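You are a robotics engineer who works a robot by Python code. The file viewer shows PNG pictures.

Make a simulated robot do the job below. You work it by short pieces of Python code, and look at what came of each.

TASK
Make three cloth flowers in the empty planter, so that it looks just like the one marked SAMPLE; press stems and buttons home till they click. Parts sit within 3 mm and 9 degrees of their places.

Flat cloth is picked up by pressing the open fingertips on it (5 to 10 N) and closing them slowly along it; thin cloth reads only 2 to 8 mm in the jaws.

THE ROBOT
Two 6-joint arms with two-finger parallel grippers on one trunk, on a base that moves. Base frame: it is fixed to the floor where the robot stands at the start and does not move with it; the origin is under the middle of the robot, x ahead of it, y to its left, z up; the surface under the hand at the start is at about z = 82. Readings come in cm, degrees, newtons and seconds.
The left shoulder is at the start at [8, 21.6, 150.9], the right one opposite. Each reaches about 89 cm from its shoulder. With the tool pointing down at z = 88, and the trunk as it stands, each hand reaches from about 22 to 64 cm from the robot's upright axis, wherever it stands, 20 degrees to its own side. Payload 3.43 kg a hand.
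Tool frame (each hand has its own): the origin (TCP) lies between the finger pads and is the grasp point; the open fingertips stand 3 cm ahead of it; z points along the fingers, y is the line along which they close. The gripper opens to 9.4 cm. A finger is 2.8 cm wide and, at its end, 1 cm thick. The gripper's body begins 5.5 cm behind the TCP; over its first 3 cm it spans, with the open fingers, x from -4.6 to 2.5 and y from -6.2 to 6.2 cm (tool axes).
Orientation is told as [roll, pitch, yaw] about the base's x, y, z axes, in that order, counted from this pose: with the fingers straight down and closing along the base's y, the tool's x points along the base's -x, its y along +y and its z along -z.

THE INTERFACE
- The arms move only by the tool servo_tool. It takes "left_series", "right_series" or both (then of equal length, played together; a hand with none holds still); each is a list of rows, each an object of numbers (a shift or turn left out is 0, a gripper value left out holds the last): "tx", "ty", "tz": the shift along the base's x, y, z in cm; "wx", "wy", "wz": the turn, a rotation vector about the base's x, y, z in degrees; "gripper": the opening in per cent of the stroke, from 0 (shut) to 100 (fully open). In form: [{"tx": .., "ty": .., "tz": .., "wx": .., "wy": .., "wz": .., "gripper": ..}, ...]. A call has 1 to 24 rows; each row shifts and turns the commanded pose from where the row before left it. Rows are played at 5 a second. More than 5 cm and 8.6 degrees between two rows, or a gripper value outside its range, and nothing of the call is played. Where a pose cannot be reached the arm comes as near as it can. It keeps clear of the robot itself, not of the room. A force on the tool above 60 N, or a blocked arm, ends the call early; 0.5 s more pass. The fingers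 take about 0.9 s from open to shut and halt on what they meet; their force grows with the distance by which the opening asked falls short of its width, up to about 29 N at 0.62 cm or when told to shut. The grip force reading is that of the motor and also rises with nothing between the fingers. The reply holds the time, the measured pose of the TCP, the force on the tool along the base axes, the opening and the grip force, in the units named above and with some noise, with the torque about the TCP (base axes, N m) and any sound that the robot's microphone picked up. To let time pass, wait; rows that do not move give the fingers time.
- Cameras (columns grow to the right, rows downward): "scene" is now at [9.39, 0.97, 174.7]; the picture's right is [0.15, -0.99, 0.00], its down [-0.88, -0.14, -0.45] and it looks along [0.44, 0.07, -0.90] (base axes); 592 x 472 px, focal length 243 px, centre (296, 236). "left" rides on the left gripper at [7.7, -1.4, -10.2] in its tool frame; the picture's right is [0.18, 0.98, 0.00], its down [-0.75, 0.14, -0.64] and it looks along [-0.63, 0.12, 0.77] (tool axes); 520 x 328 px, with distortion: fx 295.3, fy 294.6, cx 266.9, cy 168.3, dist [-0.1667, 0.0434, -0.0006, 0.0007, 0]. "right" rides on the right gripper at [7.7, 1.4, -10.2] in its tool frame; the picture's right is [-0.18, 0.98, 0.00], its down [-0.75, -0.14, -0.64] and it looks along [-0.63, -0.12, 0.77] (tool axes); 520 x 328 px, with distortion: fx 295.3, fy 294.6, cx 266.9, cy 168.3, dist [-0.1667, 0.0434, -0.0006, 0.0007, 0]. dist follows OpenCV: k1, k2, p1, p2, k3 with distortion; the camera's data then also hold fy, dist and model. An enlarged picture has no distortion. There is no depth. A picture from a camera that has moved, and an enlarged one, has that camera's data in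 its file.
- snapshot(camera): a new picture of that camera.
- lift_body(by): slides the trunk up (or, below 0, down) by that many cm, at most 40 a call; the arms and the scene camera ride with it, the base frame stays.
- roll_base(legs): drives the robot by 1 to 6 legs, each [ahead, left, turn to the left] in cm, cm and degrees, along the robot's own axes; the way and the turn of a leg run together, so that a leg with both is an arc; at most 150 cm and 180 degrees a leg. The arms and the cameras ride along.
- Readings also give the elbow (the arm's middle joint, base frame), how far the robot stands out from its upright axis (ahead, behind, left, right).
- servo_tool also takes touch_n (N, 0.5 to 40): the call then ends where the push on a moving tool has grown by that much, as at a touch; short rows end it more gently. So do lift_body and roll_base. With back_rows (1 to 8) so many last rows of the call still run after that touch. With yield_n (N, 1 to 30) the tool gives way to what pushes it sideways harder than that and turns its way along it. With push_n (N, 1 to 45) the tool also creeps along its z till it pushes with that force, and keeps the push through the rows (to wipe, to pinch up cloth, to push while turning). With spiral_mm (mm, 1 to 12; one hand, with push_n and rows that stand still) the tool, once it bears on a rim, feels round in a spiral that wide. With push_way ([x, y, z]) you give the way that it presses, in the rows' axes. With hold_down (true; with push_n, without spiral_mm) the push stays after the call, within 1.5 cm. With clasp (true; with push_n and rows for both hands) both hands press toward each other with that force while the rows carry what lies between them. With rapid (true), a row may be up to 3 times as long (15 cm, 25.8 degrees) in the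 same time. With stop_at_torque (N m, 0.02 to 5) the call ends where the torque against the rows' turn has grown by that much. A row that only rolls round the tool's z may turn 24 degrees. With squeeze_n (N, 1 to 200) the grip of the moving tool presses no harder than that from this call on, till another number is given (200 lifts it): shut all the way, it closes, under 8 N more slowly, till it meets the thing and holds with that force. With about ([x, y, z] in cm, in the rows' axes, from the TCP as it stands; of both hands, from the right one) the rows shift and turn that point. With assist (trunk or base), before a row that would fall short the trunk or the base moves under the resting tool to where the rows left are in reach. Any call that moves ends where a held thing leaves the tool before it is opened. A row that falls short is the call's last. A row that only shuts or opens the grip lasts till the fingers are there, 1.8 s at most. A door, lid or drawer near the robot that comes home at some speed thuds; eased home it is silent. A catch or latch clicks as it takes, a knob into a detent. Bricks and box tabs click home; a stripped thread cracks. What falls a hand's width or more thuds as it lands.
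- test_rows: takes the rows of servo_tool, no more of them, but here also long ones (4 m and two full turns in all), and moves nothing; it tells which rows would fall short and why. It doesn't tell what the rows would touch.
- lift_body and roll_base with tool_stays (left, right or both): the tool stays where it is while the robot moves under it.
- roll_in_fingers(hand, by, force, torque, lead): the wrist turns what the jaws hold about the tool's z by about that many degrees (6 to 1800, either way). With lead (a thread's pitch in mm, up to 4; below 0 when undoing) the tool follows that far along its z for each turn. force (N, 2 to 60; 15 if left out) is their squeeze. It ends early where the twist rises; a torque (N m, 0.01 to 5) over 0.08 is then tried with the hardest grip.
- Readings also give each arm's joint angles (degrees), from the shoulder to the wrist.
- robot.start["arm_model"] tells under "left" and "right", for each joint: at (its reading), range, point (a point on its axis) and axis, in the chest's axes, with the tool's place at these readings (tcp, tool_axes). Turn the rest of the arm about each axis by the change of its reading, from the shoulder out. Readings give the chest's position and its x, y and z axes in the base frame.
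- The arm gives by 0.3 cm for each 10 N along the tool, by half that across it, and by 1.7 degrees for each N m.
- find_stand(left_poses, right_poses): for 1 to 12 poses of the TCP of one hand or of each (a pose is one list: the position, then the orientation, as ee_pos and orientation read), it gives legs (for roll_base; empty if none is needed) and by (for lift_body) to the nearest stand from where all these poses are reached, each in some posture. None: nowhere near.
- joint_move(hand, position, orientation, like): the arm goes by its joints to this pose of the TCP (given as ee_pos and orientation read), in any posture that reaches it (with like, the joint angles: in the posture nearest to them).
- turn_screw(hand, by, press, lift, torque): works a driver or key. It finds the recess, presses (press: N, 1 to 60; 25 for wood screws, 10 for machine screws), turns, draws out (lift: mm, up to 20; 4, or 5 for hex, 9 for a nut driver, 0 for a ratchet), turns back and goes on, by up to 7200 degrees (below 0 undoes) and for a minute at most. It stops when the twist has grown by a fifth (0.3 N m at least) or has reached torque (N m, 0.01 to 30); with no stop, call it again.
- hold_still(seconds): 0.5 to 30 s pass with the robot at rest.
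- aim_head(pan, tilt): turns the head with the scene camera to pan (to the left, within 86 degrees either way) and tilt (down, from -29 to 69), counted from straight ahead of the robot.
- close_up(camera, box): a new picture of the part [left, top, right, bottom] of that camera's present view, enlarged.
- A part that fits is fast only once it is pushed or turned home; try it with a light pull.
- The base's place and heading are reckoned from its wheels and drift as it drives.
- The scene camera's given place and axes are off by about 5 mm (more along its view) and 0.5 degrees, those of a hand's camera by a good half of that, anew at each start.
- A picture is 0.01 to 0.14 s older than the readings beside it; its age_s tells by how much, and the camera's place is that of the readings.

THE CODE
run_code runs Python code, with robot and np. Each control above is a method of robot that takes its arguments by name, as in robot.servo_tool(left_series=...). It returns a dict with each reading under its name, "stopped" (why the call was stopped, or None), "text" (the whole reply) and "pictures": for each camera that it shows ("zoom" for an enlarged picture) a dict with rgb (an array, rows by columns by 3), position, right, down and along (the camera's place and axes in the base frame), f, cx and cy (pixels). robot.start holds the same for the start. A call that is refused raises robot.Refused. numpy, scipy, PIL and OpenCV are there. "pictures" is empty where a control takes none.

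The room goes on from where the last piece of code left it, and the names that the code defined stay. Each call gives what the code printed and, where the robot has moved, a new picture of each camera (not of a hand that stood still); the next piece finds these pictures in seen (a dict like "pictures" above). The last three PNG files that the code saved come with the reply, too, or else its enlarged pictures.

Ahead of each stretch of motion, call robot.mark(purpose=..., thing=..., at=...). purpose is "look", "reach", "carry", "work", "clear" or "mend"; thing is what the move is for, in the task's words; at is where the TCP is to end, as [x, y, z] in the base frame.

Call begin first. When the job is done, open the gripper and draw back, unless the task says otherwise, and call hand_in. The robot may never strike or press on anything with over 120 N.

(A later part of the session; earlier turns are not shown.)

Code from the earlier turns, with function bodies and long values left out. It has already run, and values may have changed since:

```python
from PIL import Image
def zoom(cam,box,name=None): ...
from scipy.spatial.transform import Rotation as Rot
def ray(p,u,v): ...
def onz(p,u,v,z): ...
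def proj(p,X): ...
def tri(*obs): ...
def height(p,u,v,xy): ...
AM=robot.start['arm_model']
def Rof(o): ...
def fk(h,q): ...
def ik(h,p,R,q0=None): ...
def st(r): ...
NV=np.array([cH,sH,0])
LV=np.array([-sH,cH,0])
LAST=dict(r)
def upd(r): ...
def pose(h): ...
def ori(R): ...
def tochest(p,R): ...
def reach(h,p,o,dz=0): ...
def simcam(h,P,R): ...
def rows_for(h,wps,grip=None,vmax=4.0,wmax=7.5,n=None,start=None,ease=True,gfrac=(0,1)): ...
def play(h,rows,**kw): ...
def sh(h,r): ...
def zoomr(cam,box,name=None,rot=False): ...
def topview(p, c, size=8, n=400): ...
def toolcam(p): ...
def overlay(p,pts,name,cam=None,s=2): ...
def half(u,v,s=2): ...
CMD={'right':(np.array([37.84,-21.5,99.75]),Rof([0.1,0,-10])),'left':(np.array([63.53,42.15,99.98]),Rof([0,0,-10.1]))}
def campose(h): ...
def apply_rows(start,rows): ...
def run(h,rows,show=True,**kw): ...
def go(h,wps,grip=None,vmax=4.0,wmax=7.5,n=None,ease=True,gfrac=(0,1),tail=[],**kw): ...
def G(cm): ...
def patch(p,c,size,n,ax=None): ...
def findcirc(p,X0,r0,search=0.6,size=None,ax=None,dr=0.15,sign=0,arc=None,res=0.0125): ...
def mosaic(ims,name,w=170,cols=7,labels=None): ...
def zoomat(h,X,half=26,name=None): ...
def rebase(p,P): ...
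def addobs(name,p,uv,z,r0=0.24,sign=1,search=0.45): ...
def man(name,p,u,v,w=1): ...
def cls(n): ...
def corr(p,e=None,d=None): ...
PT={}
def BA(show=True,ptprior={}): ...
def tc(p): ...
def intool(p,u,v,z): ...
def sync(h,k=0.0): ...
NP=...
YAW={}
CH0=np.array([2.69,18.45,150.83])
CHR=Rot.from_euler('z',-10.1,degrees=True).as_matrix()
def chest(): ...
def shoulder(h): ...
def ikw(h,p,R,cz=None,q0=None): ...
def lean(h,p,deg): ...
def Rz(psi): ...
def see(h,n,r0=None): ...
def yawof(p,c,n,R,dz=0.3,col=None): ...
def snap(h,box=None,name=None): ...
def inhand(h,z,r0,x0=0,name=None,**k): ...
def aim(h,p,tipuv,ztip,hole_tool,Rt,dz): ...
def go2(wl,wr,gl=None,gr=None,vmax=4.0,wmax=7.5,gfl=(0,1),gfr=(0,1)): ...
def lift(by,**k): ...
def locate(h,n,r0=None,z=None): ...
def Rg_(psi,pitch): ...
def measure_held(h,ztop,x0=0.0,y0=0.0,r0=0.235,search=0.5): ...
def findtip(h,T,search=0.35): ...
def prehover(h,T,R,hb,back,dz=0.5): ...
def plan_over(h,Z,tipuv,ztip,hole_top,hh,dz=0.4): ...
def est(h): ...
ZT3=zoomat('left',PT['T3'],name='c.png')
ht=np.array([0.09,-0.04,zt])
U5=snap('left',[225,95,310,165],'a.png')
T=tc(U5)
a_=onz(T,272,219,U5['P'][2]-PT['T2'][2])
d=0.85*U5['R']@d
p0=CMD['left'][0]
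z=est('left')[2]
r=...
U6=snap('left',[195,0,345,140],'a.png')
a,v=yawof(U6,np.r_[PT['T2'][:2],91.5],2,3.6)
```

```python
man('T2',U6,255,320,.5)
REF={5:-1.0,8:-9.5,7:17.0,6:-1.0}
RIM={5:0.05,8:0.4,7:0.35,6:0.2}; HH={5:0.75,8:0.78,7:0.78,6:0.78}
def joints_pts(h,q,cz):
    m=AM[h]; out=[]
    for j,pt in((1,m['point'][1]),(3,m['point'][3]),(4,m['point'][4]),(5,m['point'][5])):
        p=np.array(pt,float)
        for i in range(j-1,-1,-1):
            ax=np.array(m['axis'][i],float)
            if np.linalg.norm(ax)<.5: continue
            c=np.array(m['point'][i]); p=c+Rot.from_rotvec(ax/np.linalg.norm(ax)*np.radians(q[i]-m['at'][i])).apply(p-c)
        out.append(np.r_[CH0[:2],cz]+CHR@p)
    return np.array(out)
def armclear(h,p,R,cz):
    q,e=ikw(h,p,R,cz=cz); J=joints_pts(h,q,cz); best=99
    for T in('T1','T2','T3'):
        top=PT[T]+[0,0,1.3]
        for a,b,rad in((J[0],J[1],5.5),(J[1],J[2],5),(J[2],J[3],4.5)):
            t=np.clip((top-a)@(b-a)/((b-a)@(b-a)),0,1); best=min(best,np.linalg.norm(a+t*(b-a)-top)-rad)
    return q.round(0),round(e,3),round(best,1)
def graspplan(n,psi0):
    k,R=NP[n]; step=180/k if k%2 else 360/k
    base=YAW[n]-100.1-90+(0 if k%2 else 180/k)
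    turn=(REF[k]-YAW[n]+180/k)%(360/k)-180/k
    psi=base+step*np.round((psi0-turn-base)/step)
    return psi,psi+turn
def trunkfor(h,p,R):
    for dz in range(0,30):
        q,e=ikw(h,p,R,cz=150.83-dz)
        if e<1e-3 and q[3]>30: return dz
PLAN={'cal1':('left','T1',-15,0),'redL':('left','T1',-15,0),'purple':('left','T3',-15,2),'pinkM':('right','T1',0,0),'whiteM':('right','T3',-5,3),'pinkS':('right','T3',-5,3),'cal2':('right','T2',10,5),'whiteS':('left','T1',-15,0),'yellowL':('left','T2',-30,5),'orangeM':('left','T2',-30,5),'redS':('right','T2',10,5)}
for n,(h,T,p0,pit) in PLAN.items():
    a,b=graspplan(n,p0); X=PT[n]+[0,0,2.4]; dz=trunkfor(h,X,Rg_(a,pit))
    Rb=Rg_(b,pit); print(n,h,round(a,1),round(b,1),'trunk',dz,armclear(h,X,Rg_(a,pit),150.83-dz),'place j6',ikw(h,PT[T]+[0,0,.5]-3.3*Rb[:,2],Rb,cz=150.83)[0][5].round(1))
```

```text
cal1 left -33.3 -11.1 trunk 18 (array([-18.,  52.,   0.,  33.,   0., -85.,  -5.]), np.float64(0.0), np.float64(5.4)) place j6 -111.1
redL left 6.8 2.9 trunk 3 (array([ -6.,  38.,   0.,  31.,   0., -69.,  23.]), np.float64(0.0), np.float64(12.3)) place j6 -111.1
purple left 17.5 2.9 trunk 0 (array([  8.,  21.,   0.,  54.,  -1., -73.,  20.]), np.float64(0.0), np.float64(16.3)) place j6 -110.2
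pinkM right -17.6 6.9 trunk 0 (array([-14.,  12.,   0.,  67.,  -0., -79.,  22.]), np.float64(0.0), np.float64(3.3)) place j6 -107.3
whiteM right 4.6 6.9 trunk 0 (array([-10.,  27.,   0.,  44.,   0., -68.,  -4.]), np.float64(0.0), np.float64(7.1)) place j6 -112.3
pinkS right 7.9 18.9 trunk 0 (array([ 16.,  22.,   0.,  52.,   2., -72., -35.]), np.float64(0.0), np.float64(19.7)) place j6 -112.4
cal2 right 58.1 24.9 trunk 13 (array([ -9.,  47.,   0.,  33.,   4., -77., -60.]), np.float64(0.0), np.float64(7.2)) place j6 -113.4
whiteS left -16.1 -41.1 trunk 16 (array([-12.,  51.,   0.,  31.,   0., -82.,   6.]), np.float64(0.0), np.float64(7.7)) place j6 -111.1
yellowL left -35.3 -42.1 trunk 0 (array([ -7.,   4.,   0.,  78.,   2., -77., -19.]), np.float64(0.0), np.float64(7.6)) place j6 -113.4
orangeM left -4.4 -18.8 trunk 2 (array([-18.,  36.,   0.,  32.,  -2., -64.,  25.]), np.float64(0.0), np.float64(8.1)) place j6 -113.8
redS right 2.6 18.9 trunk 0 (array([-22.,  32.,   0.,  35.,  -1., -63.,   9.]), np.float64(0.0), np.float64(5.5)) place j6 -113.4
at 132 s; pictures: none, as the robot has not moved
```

```python
LAY={'T1':0,'T2':0,'T3':1}
def obst(skip=None):
    P=[]; th=np.linspace(0,2*np.pi,16,endpoint=False); ring=np.c_[np.cos(th),np.sin(th),0*th]
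    for T in('T1','T2','T3'):
        if T==skip: continue
        t=PT[T]; P+=[np.r_[t[:2],z] for z in np.arange(t[2],88,-0.8)]
        for s in(-3.6,-2.3,2.3,3.6): P.append(np.r_[(t+s*LV)[:2],92.2])
        for i,(dz,R) in enumerate([(-2.85,1.9),(-1.75,2.9),(-1.0,2.3),(-0.3,1.7),(1.3,0.7)]):
            if LAY[T]>i: P+=list(t+[0,0,dz]+R*ring)
    return np.array(P)
def handclear(h,P,R,op,O):
    X=(O-P)@R; sy=-1 if h=='left' else 1
    B=[((0,0,-8.25),(2.5,5.6,2.75)),((-3.5,0,-8.25),(1.1,2.3,2.75)),((0,0,-17.5),(3.8,3.8,6.5)),((8.8,1.6*sy,-11.6),(2.5,2.1,2.5)),((5,0.5*sy,-13.5),(2.5,1,1.2)),((0,op/2+0.9,-1.25),(1.4,0.9,4.25)),((0,-op/2-0.9,-1.25),(1.4,0.9,4.25))]
    d=[np.linalg.norm(np.maximum(np.abs(X-c)-e,0),axis=1).min() for c,e in B]; return min(d),int(np.argmin(d))
def check(h,wps,op=None,skip=None,start=None,**k):
    s=start or CMD[h]; rows=rows_for(h,wps,start=s,vmax=1.0,wmax=3); O=obst(skip); op=op or LAST[h+'_opening']; best=(99,)
    for i,w in enumerate(rows):
        s=apply_rows(s,[w]); d,j=handclear(h,*s,op,O)
        if d<best[0]: best=(round(d,1),['body','motor','wrist','camera','bracket','finger','finger'][j],s[0].round(1))
    return best
def grasp_pose(n,X,psi,pitch):
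    """TCP that has the part's rim 2.15 ahead of it, centred between the pads"""
    k,R=NP[n]; Rg=Rg_(psi,pitch); c=np.array(X,float)+[0,0,RIM[k]]
    if k%2:
        az=np.radians(YAW[n]-100.1+360/k*np.arange(k)); yy=np.c_[np.cos(az),np.sin(az)]@Rg[:2,1]; c=c+Rg[:,1]*R*(yy.max()+yy.min())/2
    return c-2.15*Rg[:,2],Rg
n='cal1'; psi,psip=-33.3,-11.1; P,Rg=grasp_pose(n,PT[n],psi,0); print(P)
sync('left',0.5); p0=CMD['left'][0]; Rt=lean('left',PT['T2'],4.5)@Rz(-101.1)
w=[(p0+[-0.15,0.15,2.9],Rt),([48,10.5,107.5],lean('left',PT['T2'],4.5)@Rz(-92)),(P+[0,0,4+17],Rg)]
print(check('left',w,op=2.4),ikw('left',*w[0]),ikw('left',*w[1]),ikw('left',*w[2]),ikw('left',[56,10,107.3],lean('left',PT['T2'],2.5)@Rz(-70)))
robot.mark(purpose='reach',thing='calyx',at=P.tolist())
r=go('left',w,grip=4.6,gfrac=(.4,1),wmax=8)
r=lift(-17)
X,Z,f=locate('left',n); W1=snap('left',[195,35,345,150],'a.png'); a,v=yawof(W1,X,5,1.9,dz=0); print(X,a,Z['P'],CMD['left'][0]); mosaic([f['vis'],v],'b.png',w=300)
```

```text
[68.83  8.84 86.  ]
(np.float64(1.2), 'finger', array([ 43. ,  11.2, 105.7])) (array([ -33.31,    7.12,    0.  ,  111.52,    0.01, -114.16,  -57.69]), np.float64(9.80006495218159e-15)) (array([ -29.26,   13.78,    0.  ,  103.94,    0.35, -113.24,  -52.49]), np.float64(1.732815352473729e-14)) (array([-18.27,  49.91,   0.  ,  41.79,   0.01, -91.71,  -4.93]), np.float64(3.32827247510951e-14)) (array([ -23.89,   24.92,    0.  ,   86.82,    0.44, -109.29,  -35.86]), np.float64(9.191613141876933e-15))
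t 135.4 left [68.81, 8.71, 107.0] [0.1, 0.0, -33.4] F [-0.1, 0.8, 0.3] open 4.64 g 0.1 chest [2.65, 18.33, 150.81]  []
   cmd [ 68.83   8.84 107.  ] [  0.    0.  -33.3] cam [ 68.85   8.53 106.92] [ -0.     0.12 -33.39]
lift -17.0 [-66.9, 17.1] [68.91, 8.7, 89.94] [49.99, -20.85, 93.03] None
[68.92  9.02 83.8 ] -23.210418610143204 [68.89  8.74 89.98] [68.83  8.84 90.  ]
at 138 s; pictures: scene, right, left, a.png, b.png
```

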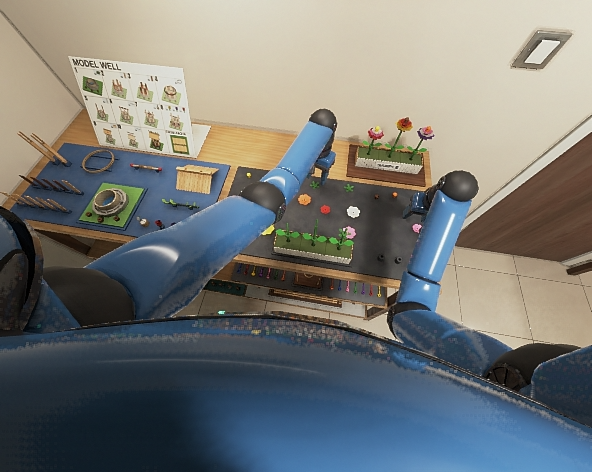

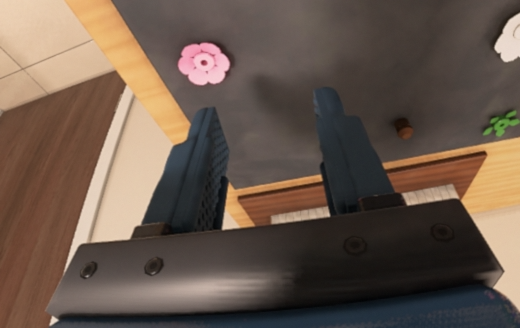

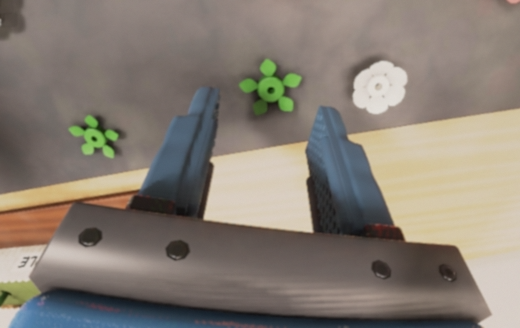

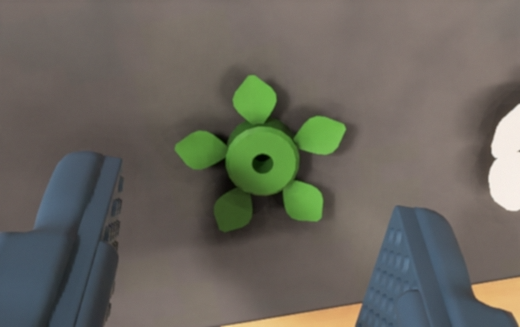

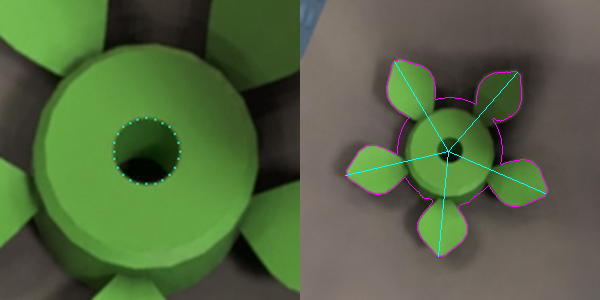

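```python
HELD={}
def grab(h,n,X,Z,psi,pitch,sq=8):
    P,Rg=grasp_pose(n,X,psi,pitch); tgt=P+(CMD[h][0]-Z['P']); sync(h)
    r=go(h,[(tgt+[0,0,1.3],Rg),(tgt,Rg)],vmax=1.3,tail=[G(0),{}],squeeze_n=sq)
    Pe=est(h); R=campose(h)[1]; top=R.T@(X-Pe)
    HELD[h]=dict(n=n,top=top,k=NP[n][0],psi=psi,pitch=pitch)
    f=measure_held(h,top[2],top[0],top[1],search=0.4); HELD[h]['top']=f['X']; print('held',top,f['X'],round(f['r'],3))
    return r
def carry(h,T,psip,via,back=None,dz=0.55):
    H=HELD[h]; Rp=Rg_(psip,H['pitch']); k=H['k']; back=back or {5:1.8,8:3.3,7:2.7,6:2.1}[k]
    hb=H['top']+Rp.T@np.array([0,0,-HH[k]]); tg=prehover(h,T,Rp,hb,back,dz); fw=-Rp[:,0]*[1,1,0]
    w=list(via)+[(tg+2.0*fw+[0,0,0.2],Rp),(tg,Rp)]
    c=check(h,w); print('clear',c,'j6',ikw(h,tg,Rp)[0][5].round(1),ikw(h,tg-back*fw,Rp)[0][5].round(1)); assert c[0]>0.7
    r=go(h,w,wmax=8)
    f=measure_held(h,H['top'][2],*H['top'][:2],search=0.3); print('held now',f['X'],round(f['r'],3)); H['top']=f['X']
    H['Z']=zoomat(h,PT[T],half=25,name='b.png'); H['T']=T; print('tip expected at',proj(corr(H['Z']),PT[T])); mosaic([f['vis']],'a.png',w=240)
    return r
YAW[n]=a
r=grab('left',n,X,Z,psi,0)
assert 3.2<r['left_opening']<3.7
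robot.mark(purpose='carry',thing='calyx',at=[46.4,18.7,101.9])
r=lift(17.1); sync('left',0.5)
r=carry('left','T1',psip,[])
```

```text
t 140.5 left [68.72, 8.89, 85.94] [0.1, -0.1, -33.5] F [-0.6, -0.2, 0.1] open 3.45 g 7.2 chest [2.58, 18.51, 133.78]  []
   cmd [68.76  8.97 86.02] [  0.    0.  -33.3] cam [68.94  8.72 85.95] [ -0.    -0.06 -33.48]
held [-0.01  0.2   2.17] [0.02 0.12 2.17] 0.233
lift 17.1 [-84.0, 0.0] [68.83, 8.73, 102.97] [50.03, -20.76, 109.86] None
clear (np.float64(1.7), 'finger', array([ 46.4,  18.5, 101.9])) j6 -110.0 -110.5
t 145.2 left [46.4, 18.51, 101.71] [0.0, -0.1, -11.3] F [-0.3, -0.2, 0.0] open 3.45 g 7.0 chest [2.59, 18.53, 150.8]  []
   cmd [ 46.36  18.55 101.89] [  0.    0.  -11.1] cam [ 46.35  18.46 101.7 ] [ -0.07  -0.05 -11.16]
held now [0.01 0.12 2.17] 0.233
tip expected at [258.84 163.37]
at 145 s; pictures: scene, right, left, b.png, a.png
```

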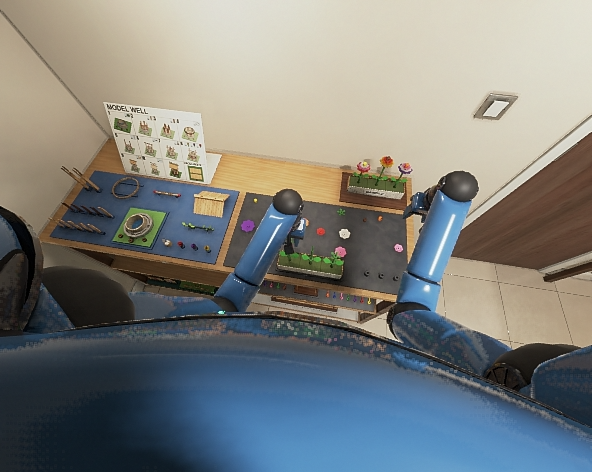

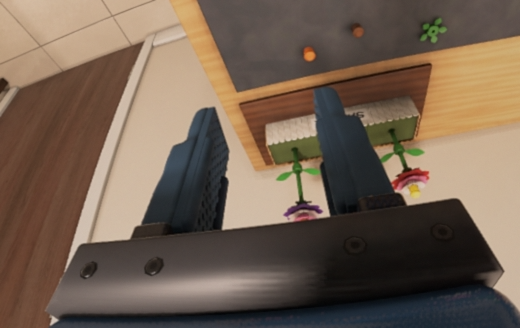

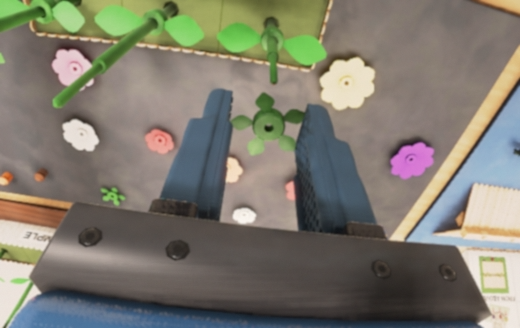

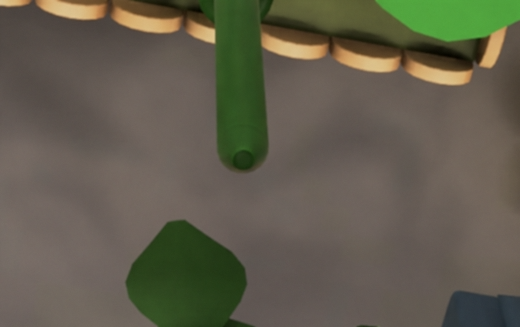

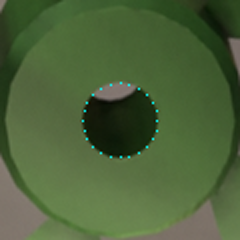

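```python
GONE={'leaf1','leaf2','leaf3','cal3','cal1'}
def marks(h,names=None):
    b=corr(snap(h)); out={}
    for n in (names or [k for k in NP if k not in GONE]):
        u,v=proj(b,PT[n])
        if not(25<u<495 and 12<v<205) or (PT[n]-b['position'])@b['along']<5: continue
        Z=zoomat(h,PT[n]); f=findcirc(corr(Z),PT[n],0.232,search=0.35,sign=1,dr=0.04)
        if abs(f['r']-0.232)<0.018 and f['score']>1.6: out[n]=f['X']-Z['P']
    return out
def over(h,tipuv,dz=0.35,names=None):
    H=HELD[h]; Z=H['Z']; T=H['T']; man(T,Z,*tipuv,.7)
    want,tip,d=plan_over(h,Z,tipuv,PT[T][2],H['top'],HH[H['k']],dz=dz); m0=marks(h,names)
    r=go(h,[(CMD[h][0]+d,None)],vmax=1.5,show=False)
    m1=marks(h,list(m0)); mv=np.array([m0[n]-m1[n] for n in m1 if n in m0])
    e1=want-est(h); print('tip',tip,'d',d,'err by readings',e1,'F',r[h+'_force'])
    e=e1.copy()
    if len(mv):
        # undo the height part of the mat-plane shift
        e2=d-mv; print('err by mat',{n:e2[i,:2].round(2).tolist() for i,n in enumerate([n for n in m1 if n in m0])})
        e2=np.median(e2,0); e[:2]=0.35*e1[:2]+0.65*e2[:2]
    e[2]=0; H.update(want=want,tip=tip,e=e,dz=dz); return e
robot.mark(purpose='carry',thing='calyx',at=[44.6,18.9,97.8])
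e=over('left',(243,159)); print(e)
W2=snap('left',[225,45,320,150],'a.png')
```

```text
tip [44.56 18.89 98.42] d [-1.82  0.27 -0.08] err by readings [-0.08 -0.01 -0.05] F [-0.1, 0.4, 0.6]
err by mat {'purple': [0.01, 0.03], 'yellowL': [-0.04, 0.02], 'whiteM': [-0.08, -0.02], 'pinkM': [-0.08, -0.02], 'redS': [-0.07, -0.02]}
[-0.07 -0.02  0.  ]
at 146 s; pictures: scene, left, a.png
```

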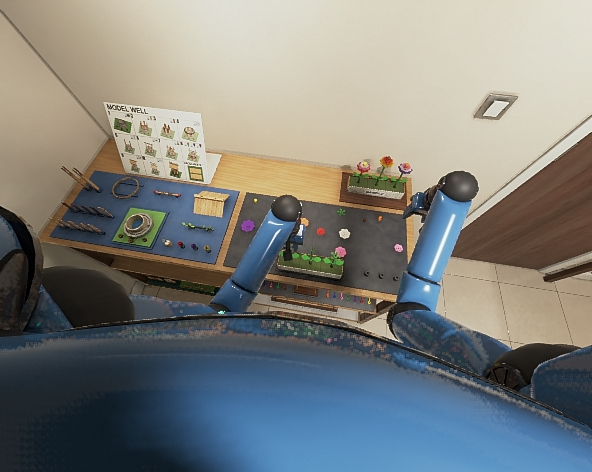

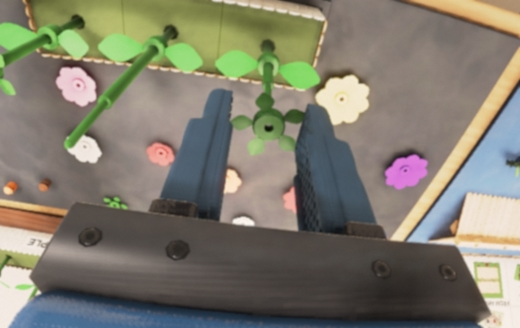

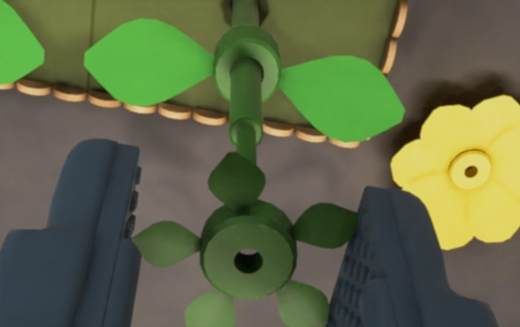

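```python
c=corr(W2); hole=W2['P']+W2['R']@HELD['left']['top']; print('shoulder-hole',onz(c,246,132,94.8)-hole)
SEAT={5:-3.6,8:-2.85,7:-2.07,6:-1.29}   # hub's lower end below the tip
def thread(h,gap=0.3,touch=6):
    H=HELD[h]; k=H['k']; p0=CMD[h][0]+H['e']; zs=H['want'][2]-H['dz']+SEAT[k]; drop=est(h)[2]-(zs+gap); H['zs']=zs
    rows=[dict(tx=float(H['e'][0]),ty=float(H['e'][1]),tz=-0.1)]+[dict(tz=-0.22)]*4
    rest=drop-0.98
    if rest>0.02:
        m=int(np.ceil(rest/0.45)); rows+=[dict(tz=-rest/m)]*m
    r=run(h,rows,touch_n=touch); z=est(h)[2]; print('above seat',round(z-zs,2))
    return z-zs<gap+0.35
def release(h,wide=1.0):
    H=HELD[h]; T=H['T']; n=H['n']; op=LAST[h+'_opening']
    R=CMD[h][1]; zt=PT[T][2]+3.55
    robot.mark(purpose='clear',thing=NAME(n),at=[CMD[h][0][0],CMD[h][0][1],zt])
    run(h,[G(op+wide),{}],show=False)
    r=go(h,[(np.r_[CMD[h][0][:2],zt],None)],vmax=2.0); LAY[T]+=1; GONE.add(n)
    b=snap(h); u,v=proj(corr(b),PT[T]+[0,0,SEAT[H['k']]+0.8]); Z=snap(h,[int(u-85),int(max(0,v-62)),int(u+85),int(max(0,v-62)+124)],'c.png'); H['Zr']=Z
    return r
def NAME(n): return 'calyx' if n[:3]=='cal' else 'button' if n.endswith('but') else 'petals'
ok=thread('left',gap=0.15)
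W3=snap('left',[225,80,320,160],'a.png')
if ok: release('left')
```

```text
shoulder-hole [-0.03 -0.02 -4.77]
t 148.7 left [44.43, 18.76, 98.07] [0.1, 0.0, -11.3] F [-0.7, 0.9, 0.5] open 3.45 g 7.6 chest [2.64, 18.51, 150.79]  []
   cmd [44.47 18.8  97.96] [  0.    0.  -11.1] cam [44.61 18.73 97.93] [  0.09   0.06 -11.19]
above seat 0.25
t 150.7 left [44.43, 18.7, 101.97] [0.0, 0.0, -11.2] F [-0.6, 0.0, -0.2] open 4.4 g 0.1 chest [2.63, 18.49, 150.88]  []
   cmd [ 44.47  18.8  101.97] [  0.    0.  -11.1] cam [ 44.48  18.63 102.05] [ -0.02  -0.01 -11.17]
at 151 s; pictures: scene, left, a.png, c.png
```

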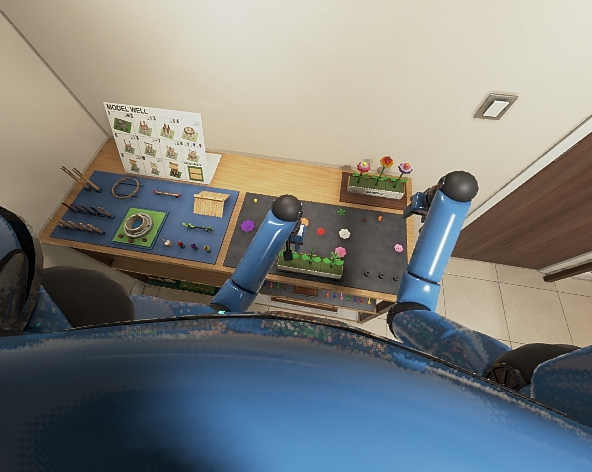

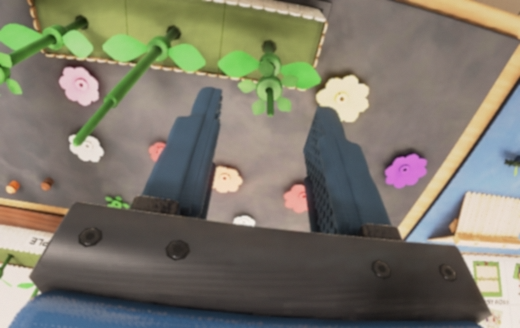

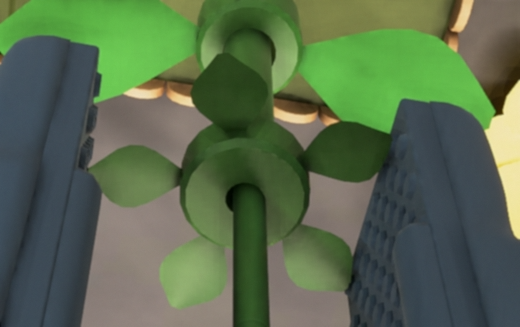

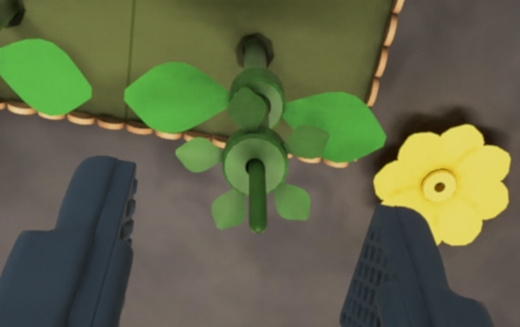

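```python
def trunk_now(): return LAST['trunk travel left (down, up)'][1]
def approach(h,n,psi,pitch,dz,via,other=None):
    P,Rg=grasp_pose(n,PT[n],psi,pitch); op=2*NP[n][1]+0.9; sync(h,0.5)
    w=list(via)+[(P+[0,0,4+dz-trunk_now()],Rg)]; c=check(h,w,op=max(op,LAST[h+'_opening'])); print('clear',c); assert c[0]>0.6
    robot.mark(purpose='reach',thing=NAME(n),at=P.tolist())
    if other is None: r=go(h,w,grip=op,gfrac=(.4,1),wmax=8)
    elif h=='left': r=go2(w,other,gl=op,gfl=(.4,1),wmax=8)
    else: r=go2(other,w,gr=op,gfr=(.4,1),wmax=8)
    if abs(dz-trunk_now())>0.5: r=lift(-(dz-trunk_now()))
    X,Z,f=locate(h,n); k,R=NP[n]; W=snap(h,[175,15,365,165]); a,v=yawof(W,X,k,R,dz=RIM[k]); print(n,X,'model',PT[n],'yaw',round(a,1),round(YAW[n],1),'r',round(f['r'],3)); mosaic([f['vis'],v],'b.png',w=260)
    return X,Z,a
n='redL'; psi,psip=graspplan(n,-15); print(psi,psip)
p0=CMD['left'][0]
X,Z,a=approach('left',n,psi,0,3.5,[(p0+4*NV+[0,0,0.3],Rz(-9))])
```

```text
6.834009453753396 2.900000000000013
clear (np.float64(2.5), 'finger', array([ 45.9,  18.4, 102.2]))
t 152.8 left [65.48, 23.9, 94.11] [0.1, -0.1, 6.6] F [-0.5, -0.4, 0.1] open 6.71 g 0.1 chest [2.61, 18.49, 150.89]  []
   cmd [65.77 23.61 93.84] [0.   0.   6.83] cam [65.59 23.77 94.04] [0.   0.07 6.67]
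lift -3.5 [-80.5, 3.5] [65.56, 23.87, 90.58] [49.94, -20.72, 106.43] None
redL [65.79 23.46 83.79] model [65.77 23.61 83.79] yaw -6.6 -5.6 r 0.232
at 154 s; pictures: scene, right, left, b.png
```

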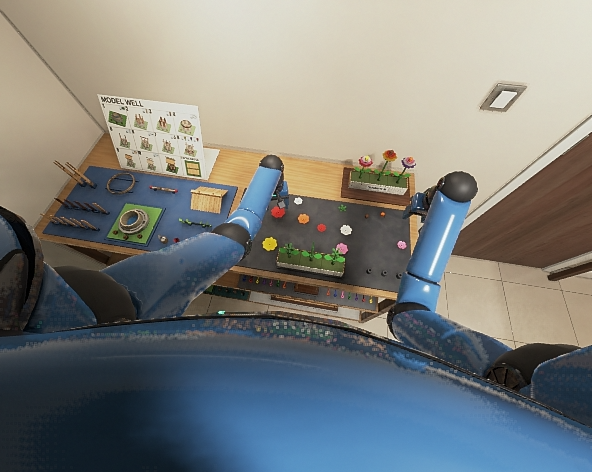

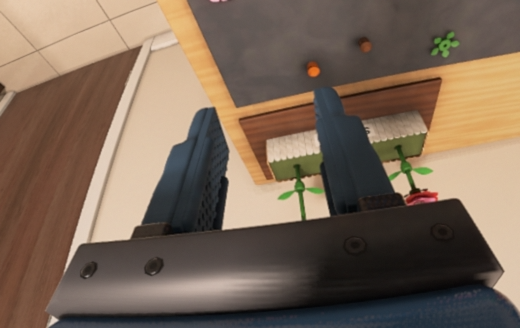

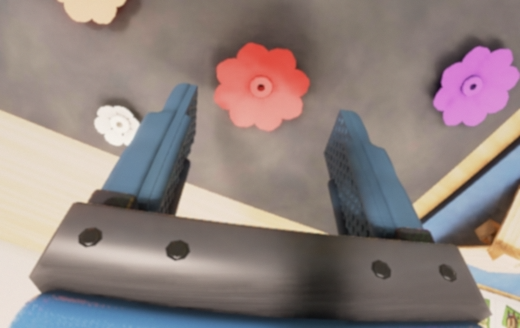

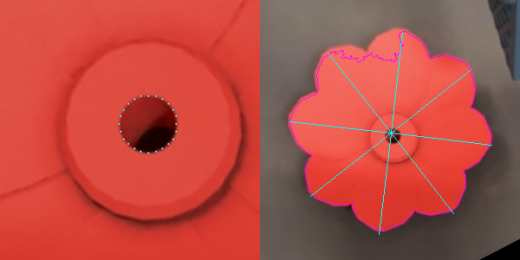

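```python
r=grab('left',n,X,Z,psi,0)
W4=snap('left',[170,55,365,195],'a.png')
```

```text
t 157.0 left [65.82, 23.6, 86.44] [0.1, 0.1, 6.7] F [-0.1, -0.4, 0.1] open 5.43 g 5.5 chest [2.71, 18.54, 147.27]  []
   cmd [65.87 23.3  86.16] [0.   0.   6.83] cam [65.68 23.4  86.45] [0.07 0.19 6.63]
held [-0.02  0.02  2.56] [-0.   -0.05  2.56] 0.234
at 157 s; pictures: scene, left, a.png
```

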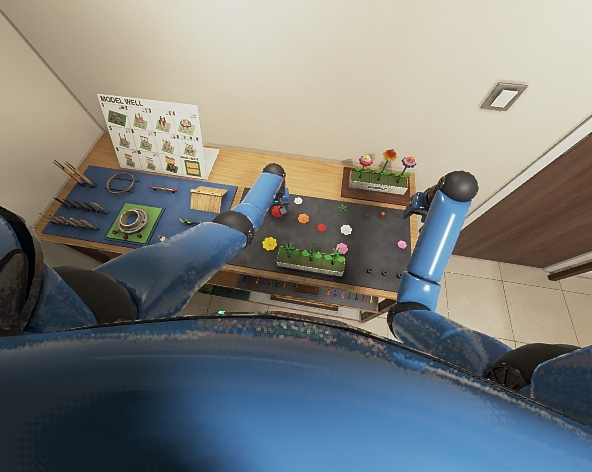

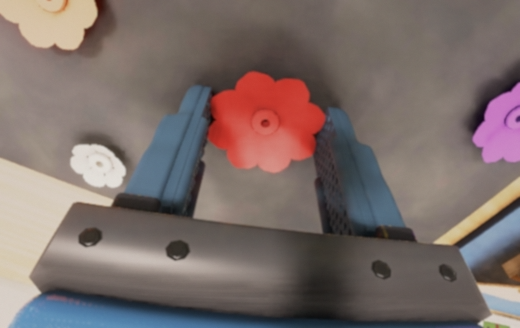

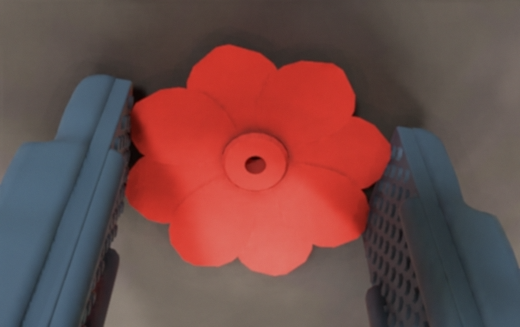

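```python
robot.mark(purpose='carry',thing='petals',at=[47.9,18.6,102.3])
r=lift(trunk_now()); sync('left',0.5); GONE.add(n)
r=carry('left','T1',psip,[(CMD['left'][0]+[-6,-1.5,8],Rz(5))])
```

```text
lift 3.5 [-84.0, 0.0] [65.8, 23.51, 89.94] [50.05, -20.78, 109.89] None
clear (np.float64(3.4), 'finger', array([ 47.9,  19.2, 102.3])) j6 -110.4 -111.2
t 160.2 left [47.64, 19.52, 102.67] [-0.4, -0.1, 2.9] F [-1.0, 0.0, -0.2] open 5.43 g 6.1 chest [2.69, 18.38, 150.75]  []
   cmd [ 47.89  19.23 102.31] [0.  0.  2.9] cam [ 47.79  19.38 102.5 ] [-0.41 -0.06  2.78]
held now [-0.01 -0.05  2.56] 0.231
tip expected at [260.22 154.99]
at 160 s; pictures: scene, right, left, b.png, a.png
```

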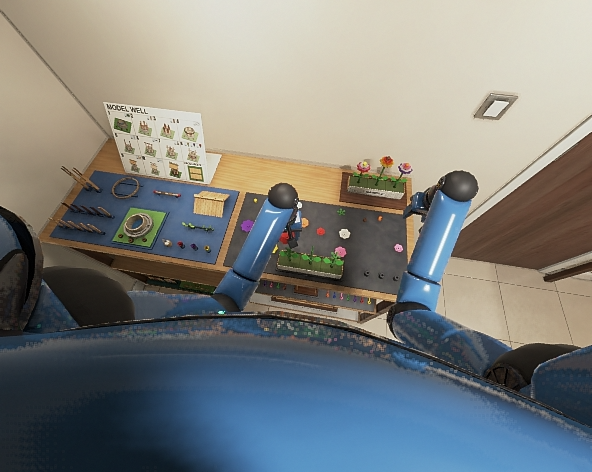

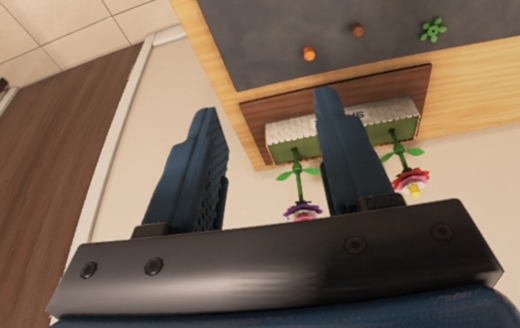

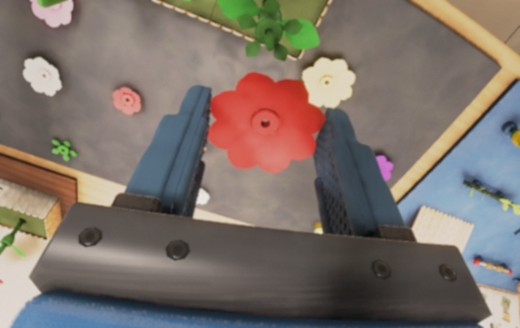

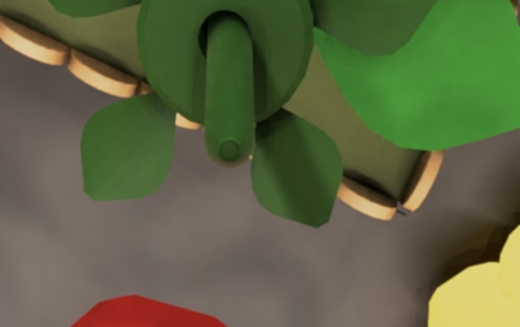

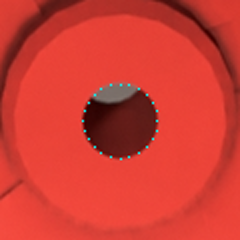

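```python
e=over('left',(230,150)); print(e)
assert np.linalg.norm(e)<0.3
ok=thread('left',gap=0.3)
W3=snap('left',[200,60,335,190],'a.png')
if ok: release('left')
```

```text
tip [44.62 18.78 98.42] d [-3.17 -0.53 -0.38] err by readings [-0.1   0.02  0.04] F [0.1, -0.5, 0.4]
err by mat {'yellowL': [-0.09, 0.2], 'whiteM': [-0.08, 0.2], 'redS': [-0.07, 0.19], 'cal2': [-0.06, 0.2]}
[-0.08  0.14  0.  ]
t 163.6 left [44.36, 18.95, 99.14] [-0.4, -0.1, 2.9] F [0.9, 0.3, -0.6] open 5.43 g 5.6 chest [2.72, 18.38, 150.75]  []
   cmd [44.64 18.83 99.06] [0.  0.  2.9] cam [44.61 18.85 99.06] [-0.43  0.07  2.88]
above seat 0.18
t 165.5 left [44.53, 19.0, 102.01] [-0.4, -0.1, 2.9] F [0.3, -1.4, 0.0] open 6.41 g 0.0 chest [2.72, 18.37, 150.74]  []
   cmd [ 44.64  18.83 101.97] [0.  0.  2.9] cam [ 44.52  18.87 102.03] [-0.32 -0.12  2.87]
at 165 s; pictures: scene, left, a.png, c.png
```

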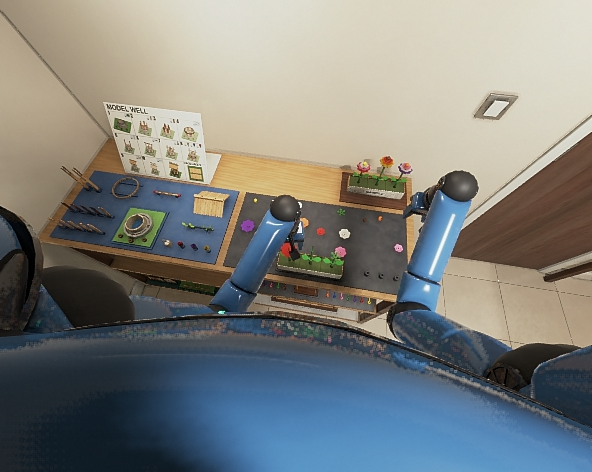

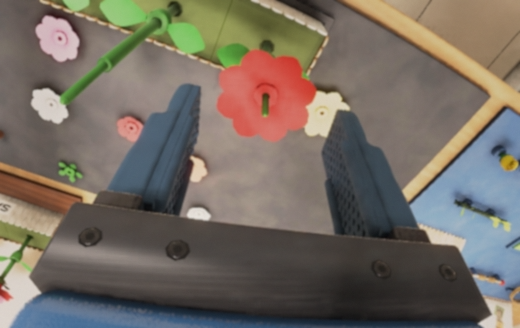

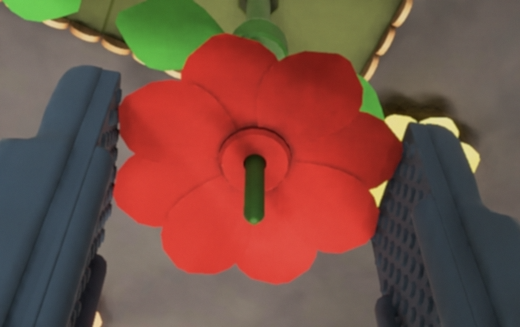

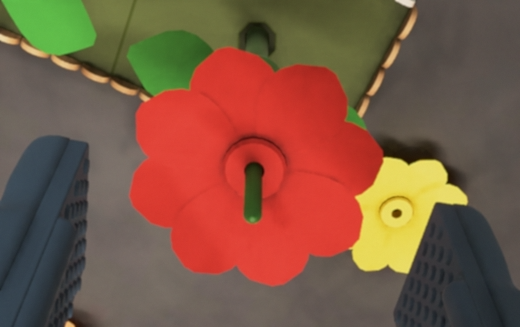

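```python
for psi in (85.3,111.0,136.7,162.4,-69.0,-94.7):
    for pit in (0,):
        P,Rg=grasp_pose('pinkM',PT['pinkM'],psi,pit)
        print(psi,pit,check('right',[(P,Rg)],op=5.5,start=(P+[0,0,16],Rg)),ikw('right',P,Rg,q0=[-14,12,0,67,0,-79,22-psi-17])[0].round(0))
print(graspplan('pinkM',0),graspplan('purple',-15))
```

```text
85.3 0 (np.float64(0.5), 'body', array([48.7, -1.3, 86.7])) [-14.  13.   0.  67.  -0. -79. -81.]
111.0 0 (np.float64(1.3), 'wrist', array([48.4, -1.3, 86.3])) [ -14.   12.    0.   67.   -0.  -80. -107.]
136.7 0 (np.float64(1.7), 'motor', array([48.6, -1.2, 91.9])) [ -14.   12.    0.   67.   -0.  -79. -133.]
162.4 0 (np.float64(1.6), 'motor', array([48.5, -1.4, 86.7])) [ -14.   12.    0.   67.   -0.  -79. -159.]
-69.0 0 (np.float64(1.3), 'wrist', array([48.4, -1.3, 86.3])) [-14.  12.   0.  67.  -0. -80.  73.]
-94.7 0 (np.float64(0.5), 'body', array([48.7, -1.3, 86.7])) [-14.  13.   0.  67.  -0. -79.  99.]
(np.float64(-17.59141637855504), np.float64(6.8999999999999915)) (np.float64(17.491644438089338), np.float64(2.899999999999997))
at 165 s; pictures: none, as the robot has not moved
```

```python
n='pinkM'; psi,psip=136.7,6.9
sync('left',0.5); pl=CMD['left'][0]; Pp,Rp_=grasp_pose('purple',PT['purple'],17.5,2)
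wl=[(pl+[4,1.5,0.3],Rz(5)),(Pp+[0,0,8],Rp_),(Pp+[0,0,4],Rp_)]; print(check('left',wl,op=6.7))
P,Rg=grasp_pose(n,PT[n],psi,6)
via=[([52,-11,106],Rg_(60,8)),(P+[1.2,-1.8,14],Rg_(128,6)),(P+[0.2,-0.2,9],Rg)]
print([ikw('right',*w,q0=[-14,12,0,90,0,-100,-60])[0].round(0) for w in via])
X,Z,a=approach('right',n,psi,6,0,via,other=wl)
S9=snap('scene',[290,215,380,285],'c.png')
```

```text
(np.float64(2.4), 'finger', array([ 45.,  19., 102.]))
[array([   2.,   17.,    0.,   96.,    8., -110.,  -69.]), array([  -9.,   15.,    0.,   89.,    5., -107., -128.]), array([ -12.,   13.,    0.,   82.,    4., -100., -135.])]
clear (np.float64(2.6), 'motor', array([48.8, -1.4, 91.6]))
t 171.9 left [60.85, 36.56, 90.6] [0.5, -1.9, 17.3] F [0.3, -0.3, -0.1] open 6.41 g 0.0 chest [2.74, 18.38, 150.75]  []
   cmd [61.09 36.48 90.34] [ 0.  -2.  17.5] cam [60.87 36.49 90.5 ] [ 0.29 -1.71 17.34]
t 171.9 right [48.53, -1.07, 89.98] [0.1, -5.8, 136.7] F [0.3, 0.1, -0.5] open 5.53 g 0.0 chest [2.74, 18.38, 150.75]  []
   cmd [48.8  -1.34 90.28] [ -0.   -6.  136.7] cam [48.58 -1.2  90.04] [ -0.03  -5.89 136.96]
pinkM [48.57 -1.39 83.79] model [48.56 -1.27 83.79] yaw -6.0 -7.5 r 0.237
at 172 s; pictures: scene, right, left, b.png, c.png
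```

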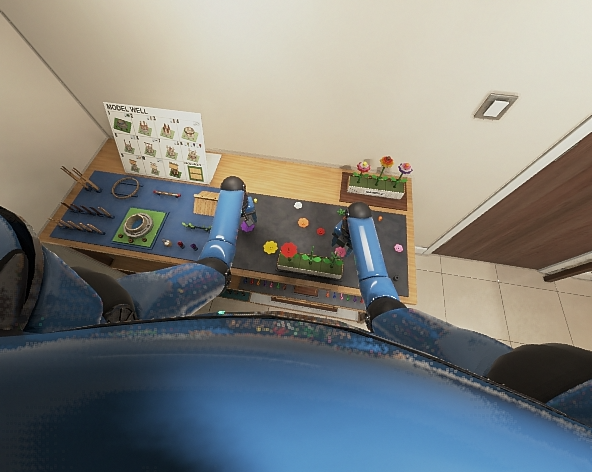

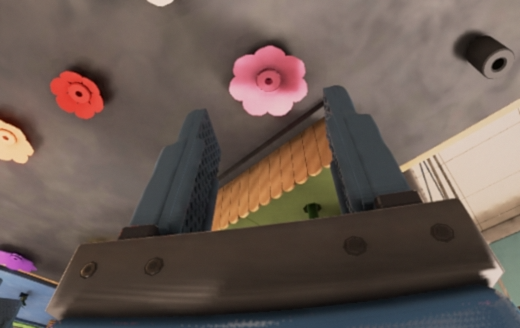

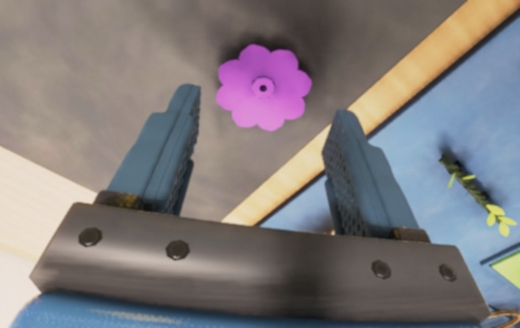

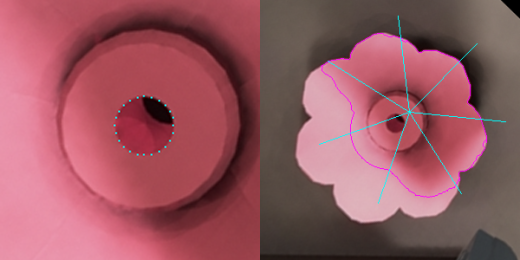

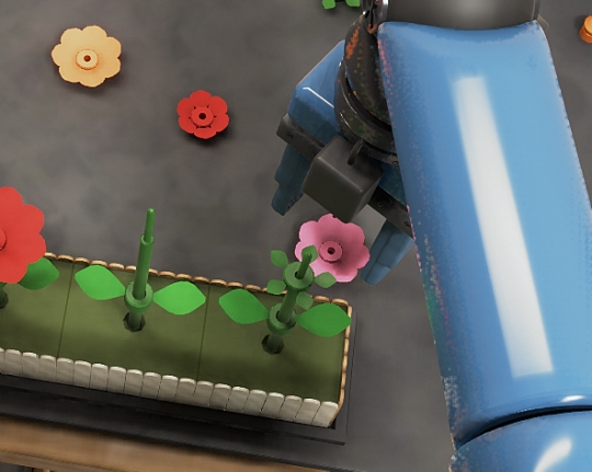

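```python
def carry(h,T,psip,via,back=None,dz=0.55):
    H=HELD[h]; Rp=Rg_(psip,H['pitch']); k=H['k']; back=back or {5:1.6,8:2.5,7:2.1,6:1.7,0:2.4}[k]; GONE.add(H['n'])
    hb=H['top']+Rp.T@np.array([0,0,-HH[k]]); tg=prehover(h,T,Rp,hb,back,dz); fw=-Rp[:,0]*[1,1,0]
    w=list(via)+[(tg+2.5*fw+[0,0,0.25],Rp),(tg,Rp)]
    c=check(h,w); print('clear',c,'j6',ikw(h,tg,Rp)[0][5].round(1),ikw(h,tg-back*fw,Rp)[0][5].round(1)); assert c[0]>0.7 or (k==0 and c[1]=='finger' and c[0]>0.3)
    robot.mark(purpose='carry',thing=NAME(H['n']),at=tg.tolist())
    r=go(h,w,wmax=8)
    if k: f=measure_held(h,H['top'][2],*H['top'][:2],search=0.3); print('held now',f['X'],round(f['r'],3)); H['top']=f['X']; mosaic([f['vis']],'a.png',w=240)
    H['Z']=zoomat(h,PT[T],half=25,name='b.png'); H['T']=T; print('tip expected at',proj(corr(H['Z']),PT[T]))
    return r
r=grab('right',n,X,Z,psi,6)
assert 3.9<r['right_opening']<4.7
sync('right',0.5); p0=CMD['right'][0]
r=carry('right','T1',psip,[(p0+[0.8,-0.5,7],None),([52.5,1,100],Rg_(105,6)),([53,11,102.4],Rg_(45,6))])
```

```text
t 174.4 right [48.95, -1.53, 86.38] [0.0, -5.8, 136.7] F [0.1, 0.7, 0.6] open 4.38 g 7.3 chest [2.72, 18.39, 150.75]  []
   cmd [48.97 -1.61 86.45] [ -0.   -6.  136.7] cam [48.91 -1.56 86.35] [ -0.06  -5.86 136.86]
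held [-0.12  0.14  2.63] [-0.16  0.12  2.63] 0.227
clear (np.float64(2.3), 'finger', array([ 46.3,  19.1, 102.3])) j6 -102.2 -103.3
t 180.6 right [46.3, 19.19, 102.26] [0.1, -6.2, 6.7] F [-0.1, -0.8, -0.3] open 4.38 g 7.7 chest [2.72, 18.38, 150.75]  []
   cmd [ 46.26  19.09 102.35] [ 0.  -6.   6.9] cam [ 46.3   19.18 102.44] [ 0.11 -6.26  6.52]
held now [-0.17  0.12  2.63] 0.225
tip expected at [274.16 171.88]
at 181 s; pictures: scene, right, a.png, b.png
```

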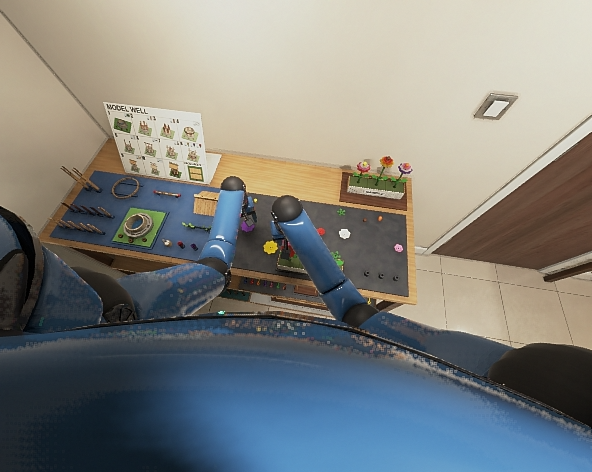

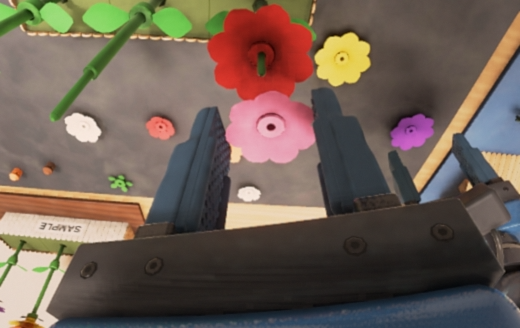

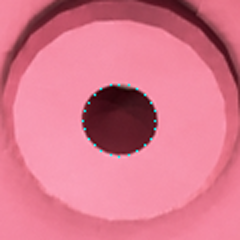

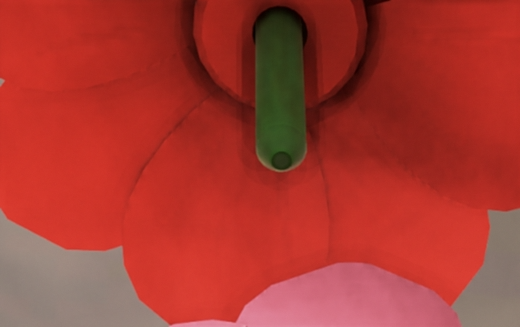

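```python
e=over('right',(281,160)); print(e)
assert np.linalg.norm(e)<0.3
ok=thread('right',gap=0.35)
W3=snap('right',[200,60,335,190],'a.png')
if ok: release('right')
```

```text
tip [44.5  19.07 98.42] d [-2.22 -0.26 -0.2 ] err by readings [-0.04  0.02  0.08] F [0.4, 0.7, 0.6]
err by mat {'purple': [-0.04, -0.09], 'yellowL': [-0.03, -0.08], 'orangeM': [0.19, -0.34], 'redS': [-0.01, -0.06], 'whiteS': [-0.02, -0.07], 'cal2': [-0.01, -0.06]}
[-0.02 -0.04  0.  ]
t 183.5 right [44.19, 18.87, 99.95] [0.0, -6.0, 6.7] F [-0.4, -0.2, -0.7] open 4.38 g 7.4 chest [2.73, 18.39, 150.74]  []
   cmd [ 44.02  18.79 100.16] [ 0.  -6.   6.9] cam [ 44.06  18.96 100.1 ] [ 0.06 -6.17  6.6 ]
above seat 0.34
t 185.4 right [44.05, 18.78, 101.77] [0.0, -6.0, 6.7] F [0.0, -0.2, 0.2] open 5.4 g 0.1 chest [2.71, 18.39, 150.75]  []
   cmd [ 44.02  18.79 101.97] [ 0.  -6.   6.9] cam [ 44.03  18.89 101.95] [ 0.15 -6.13  6.65]
at 185 s; pictures: scene, right, a.png, c.png
```

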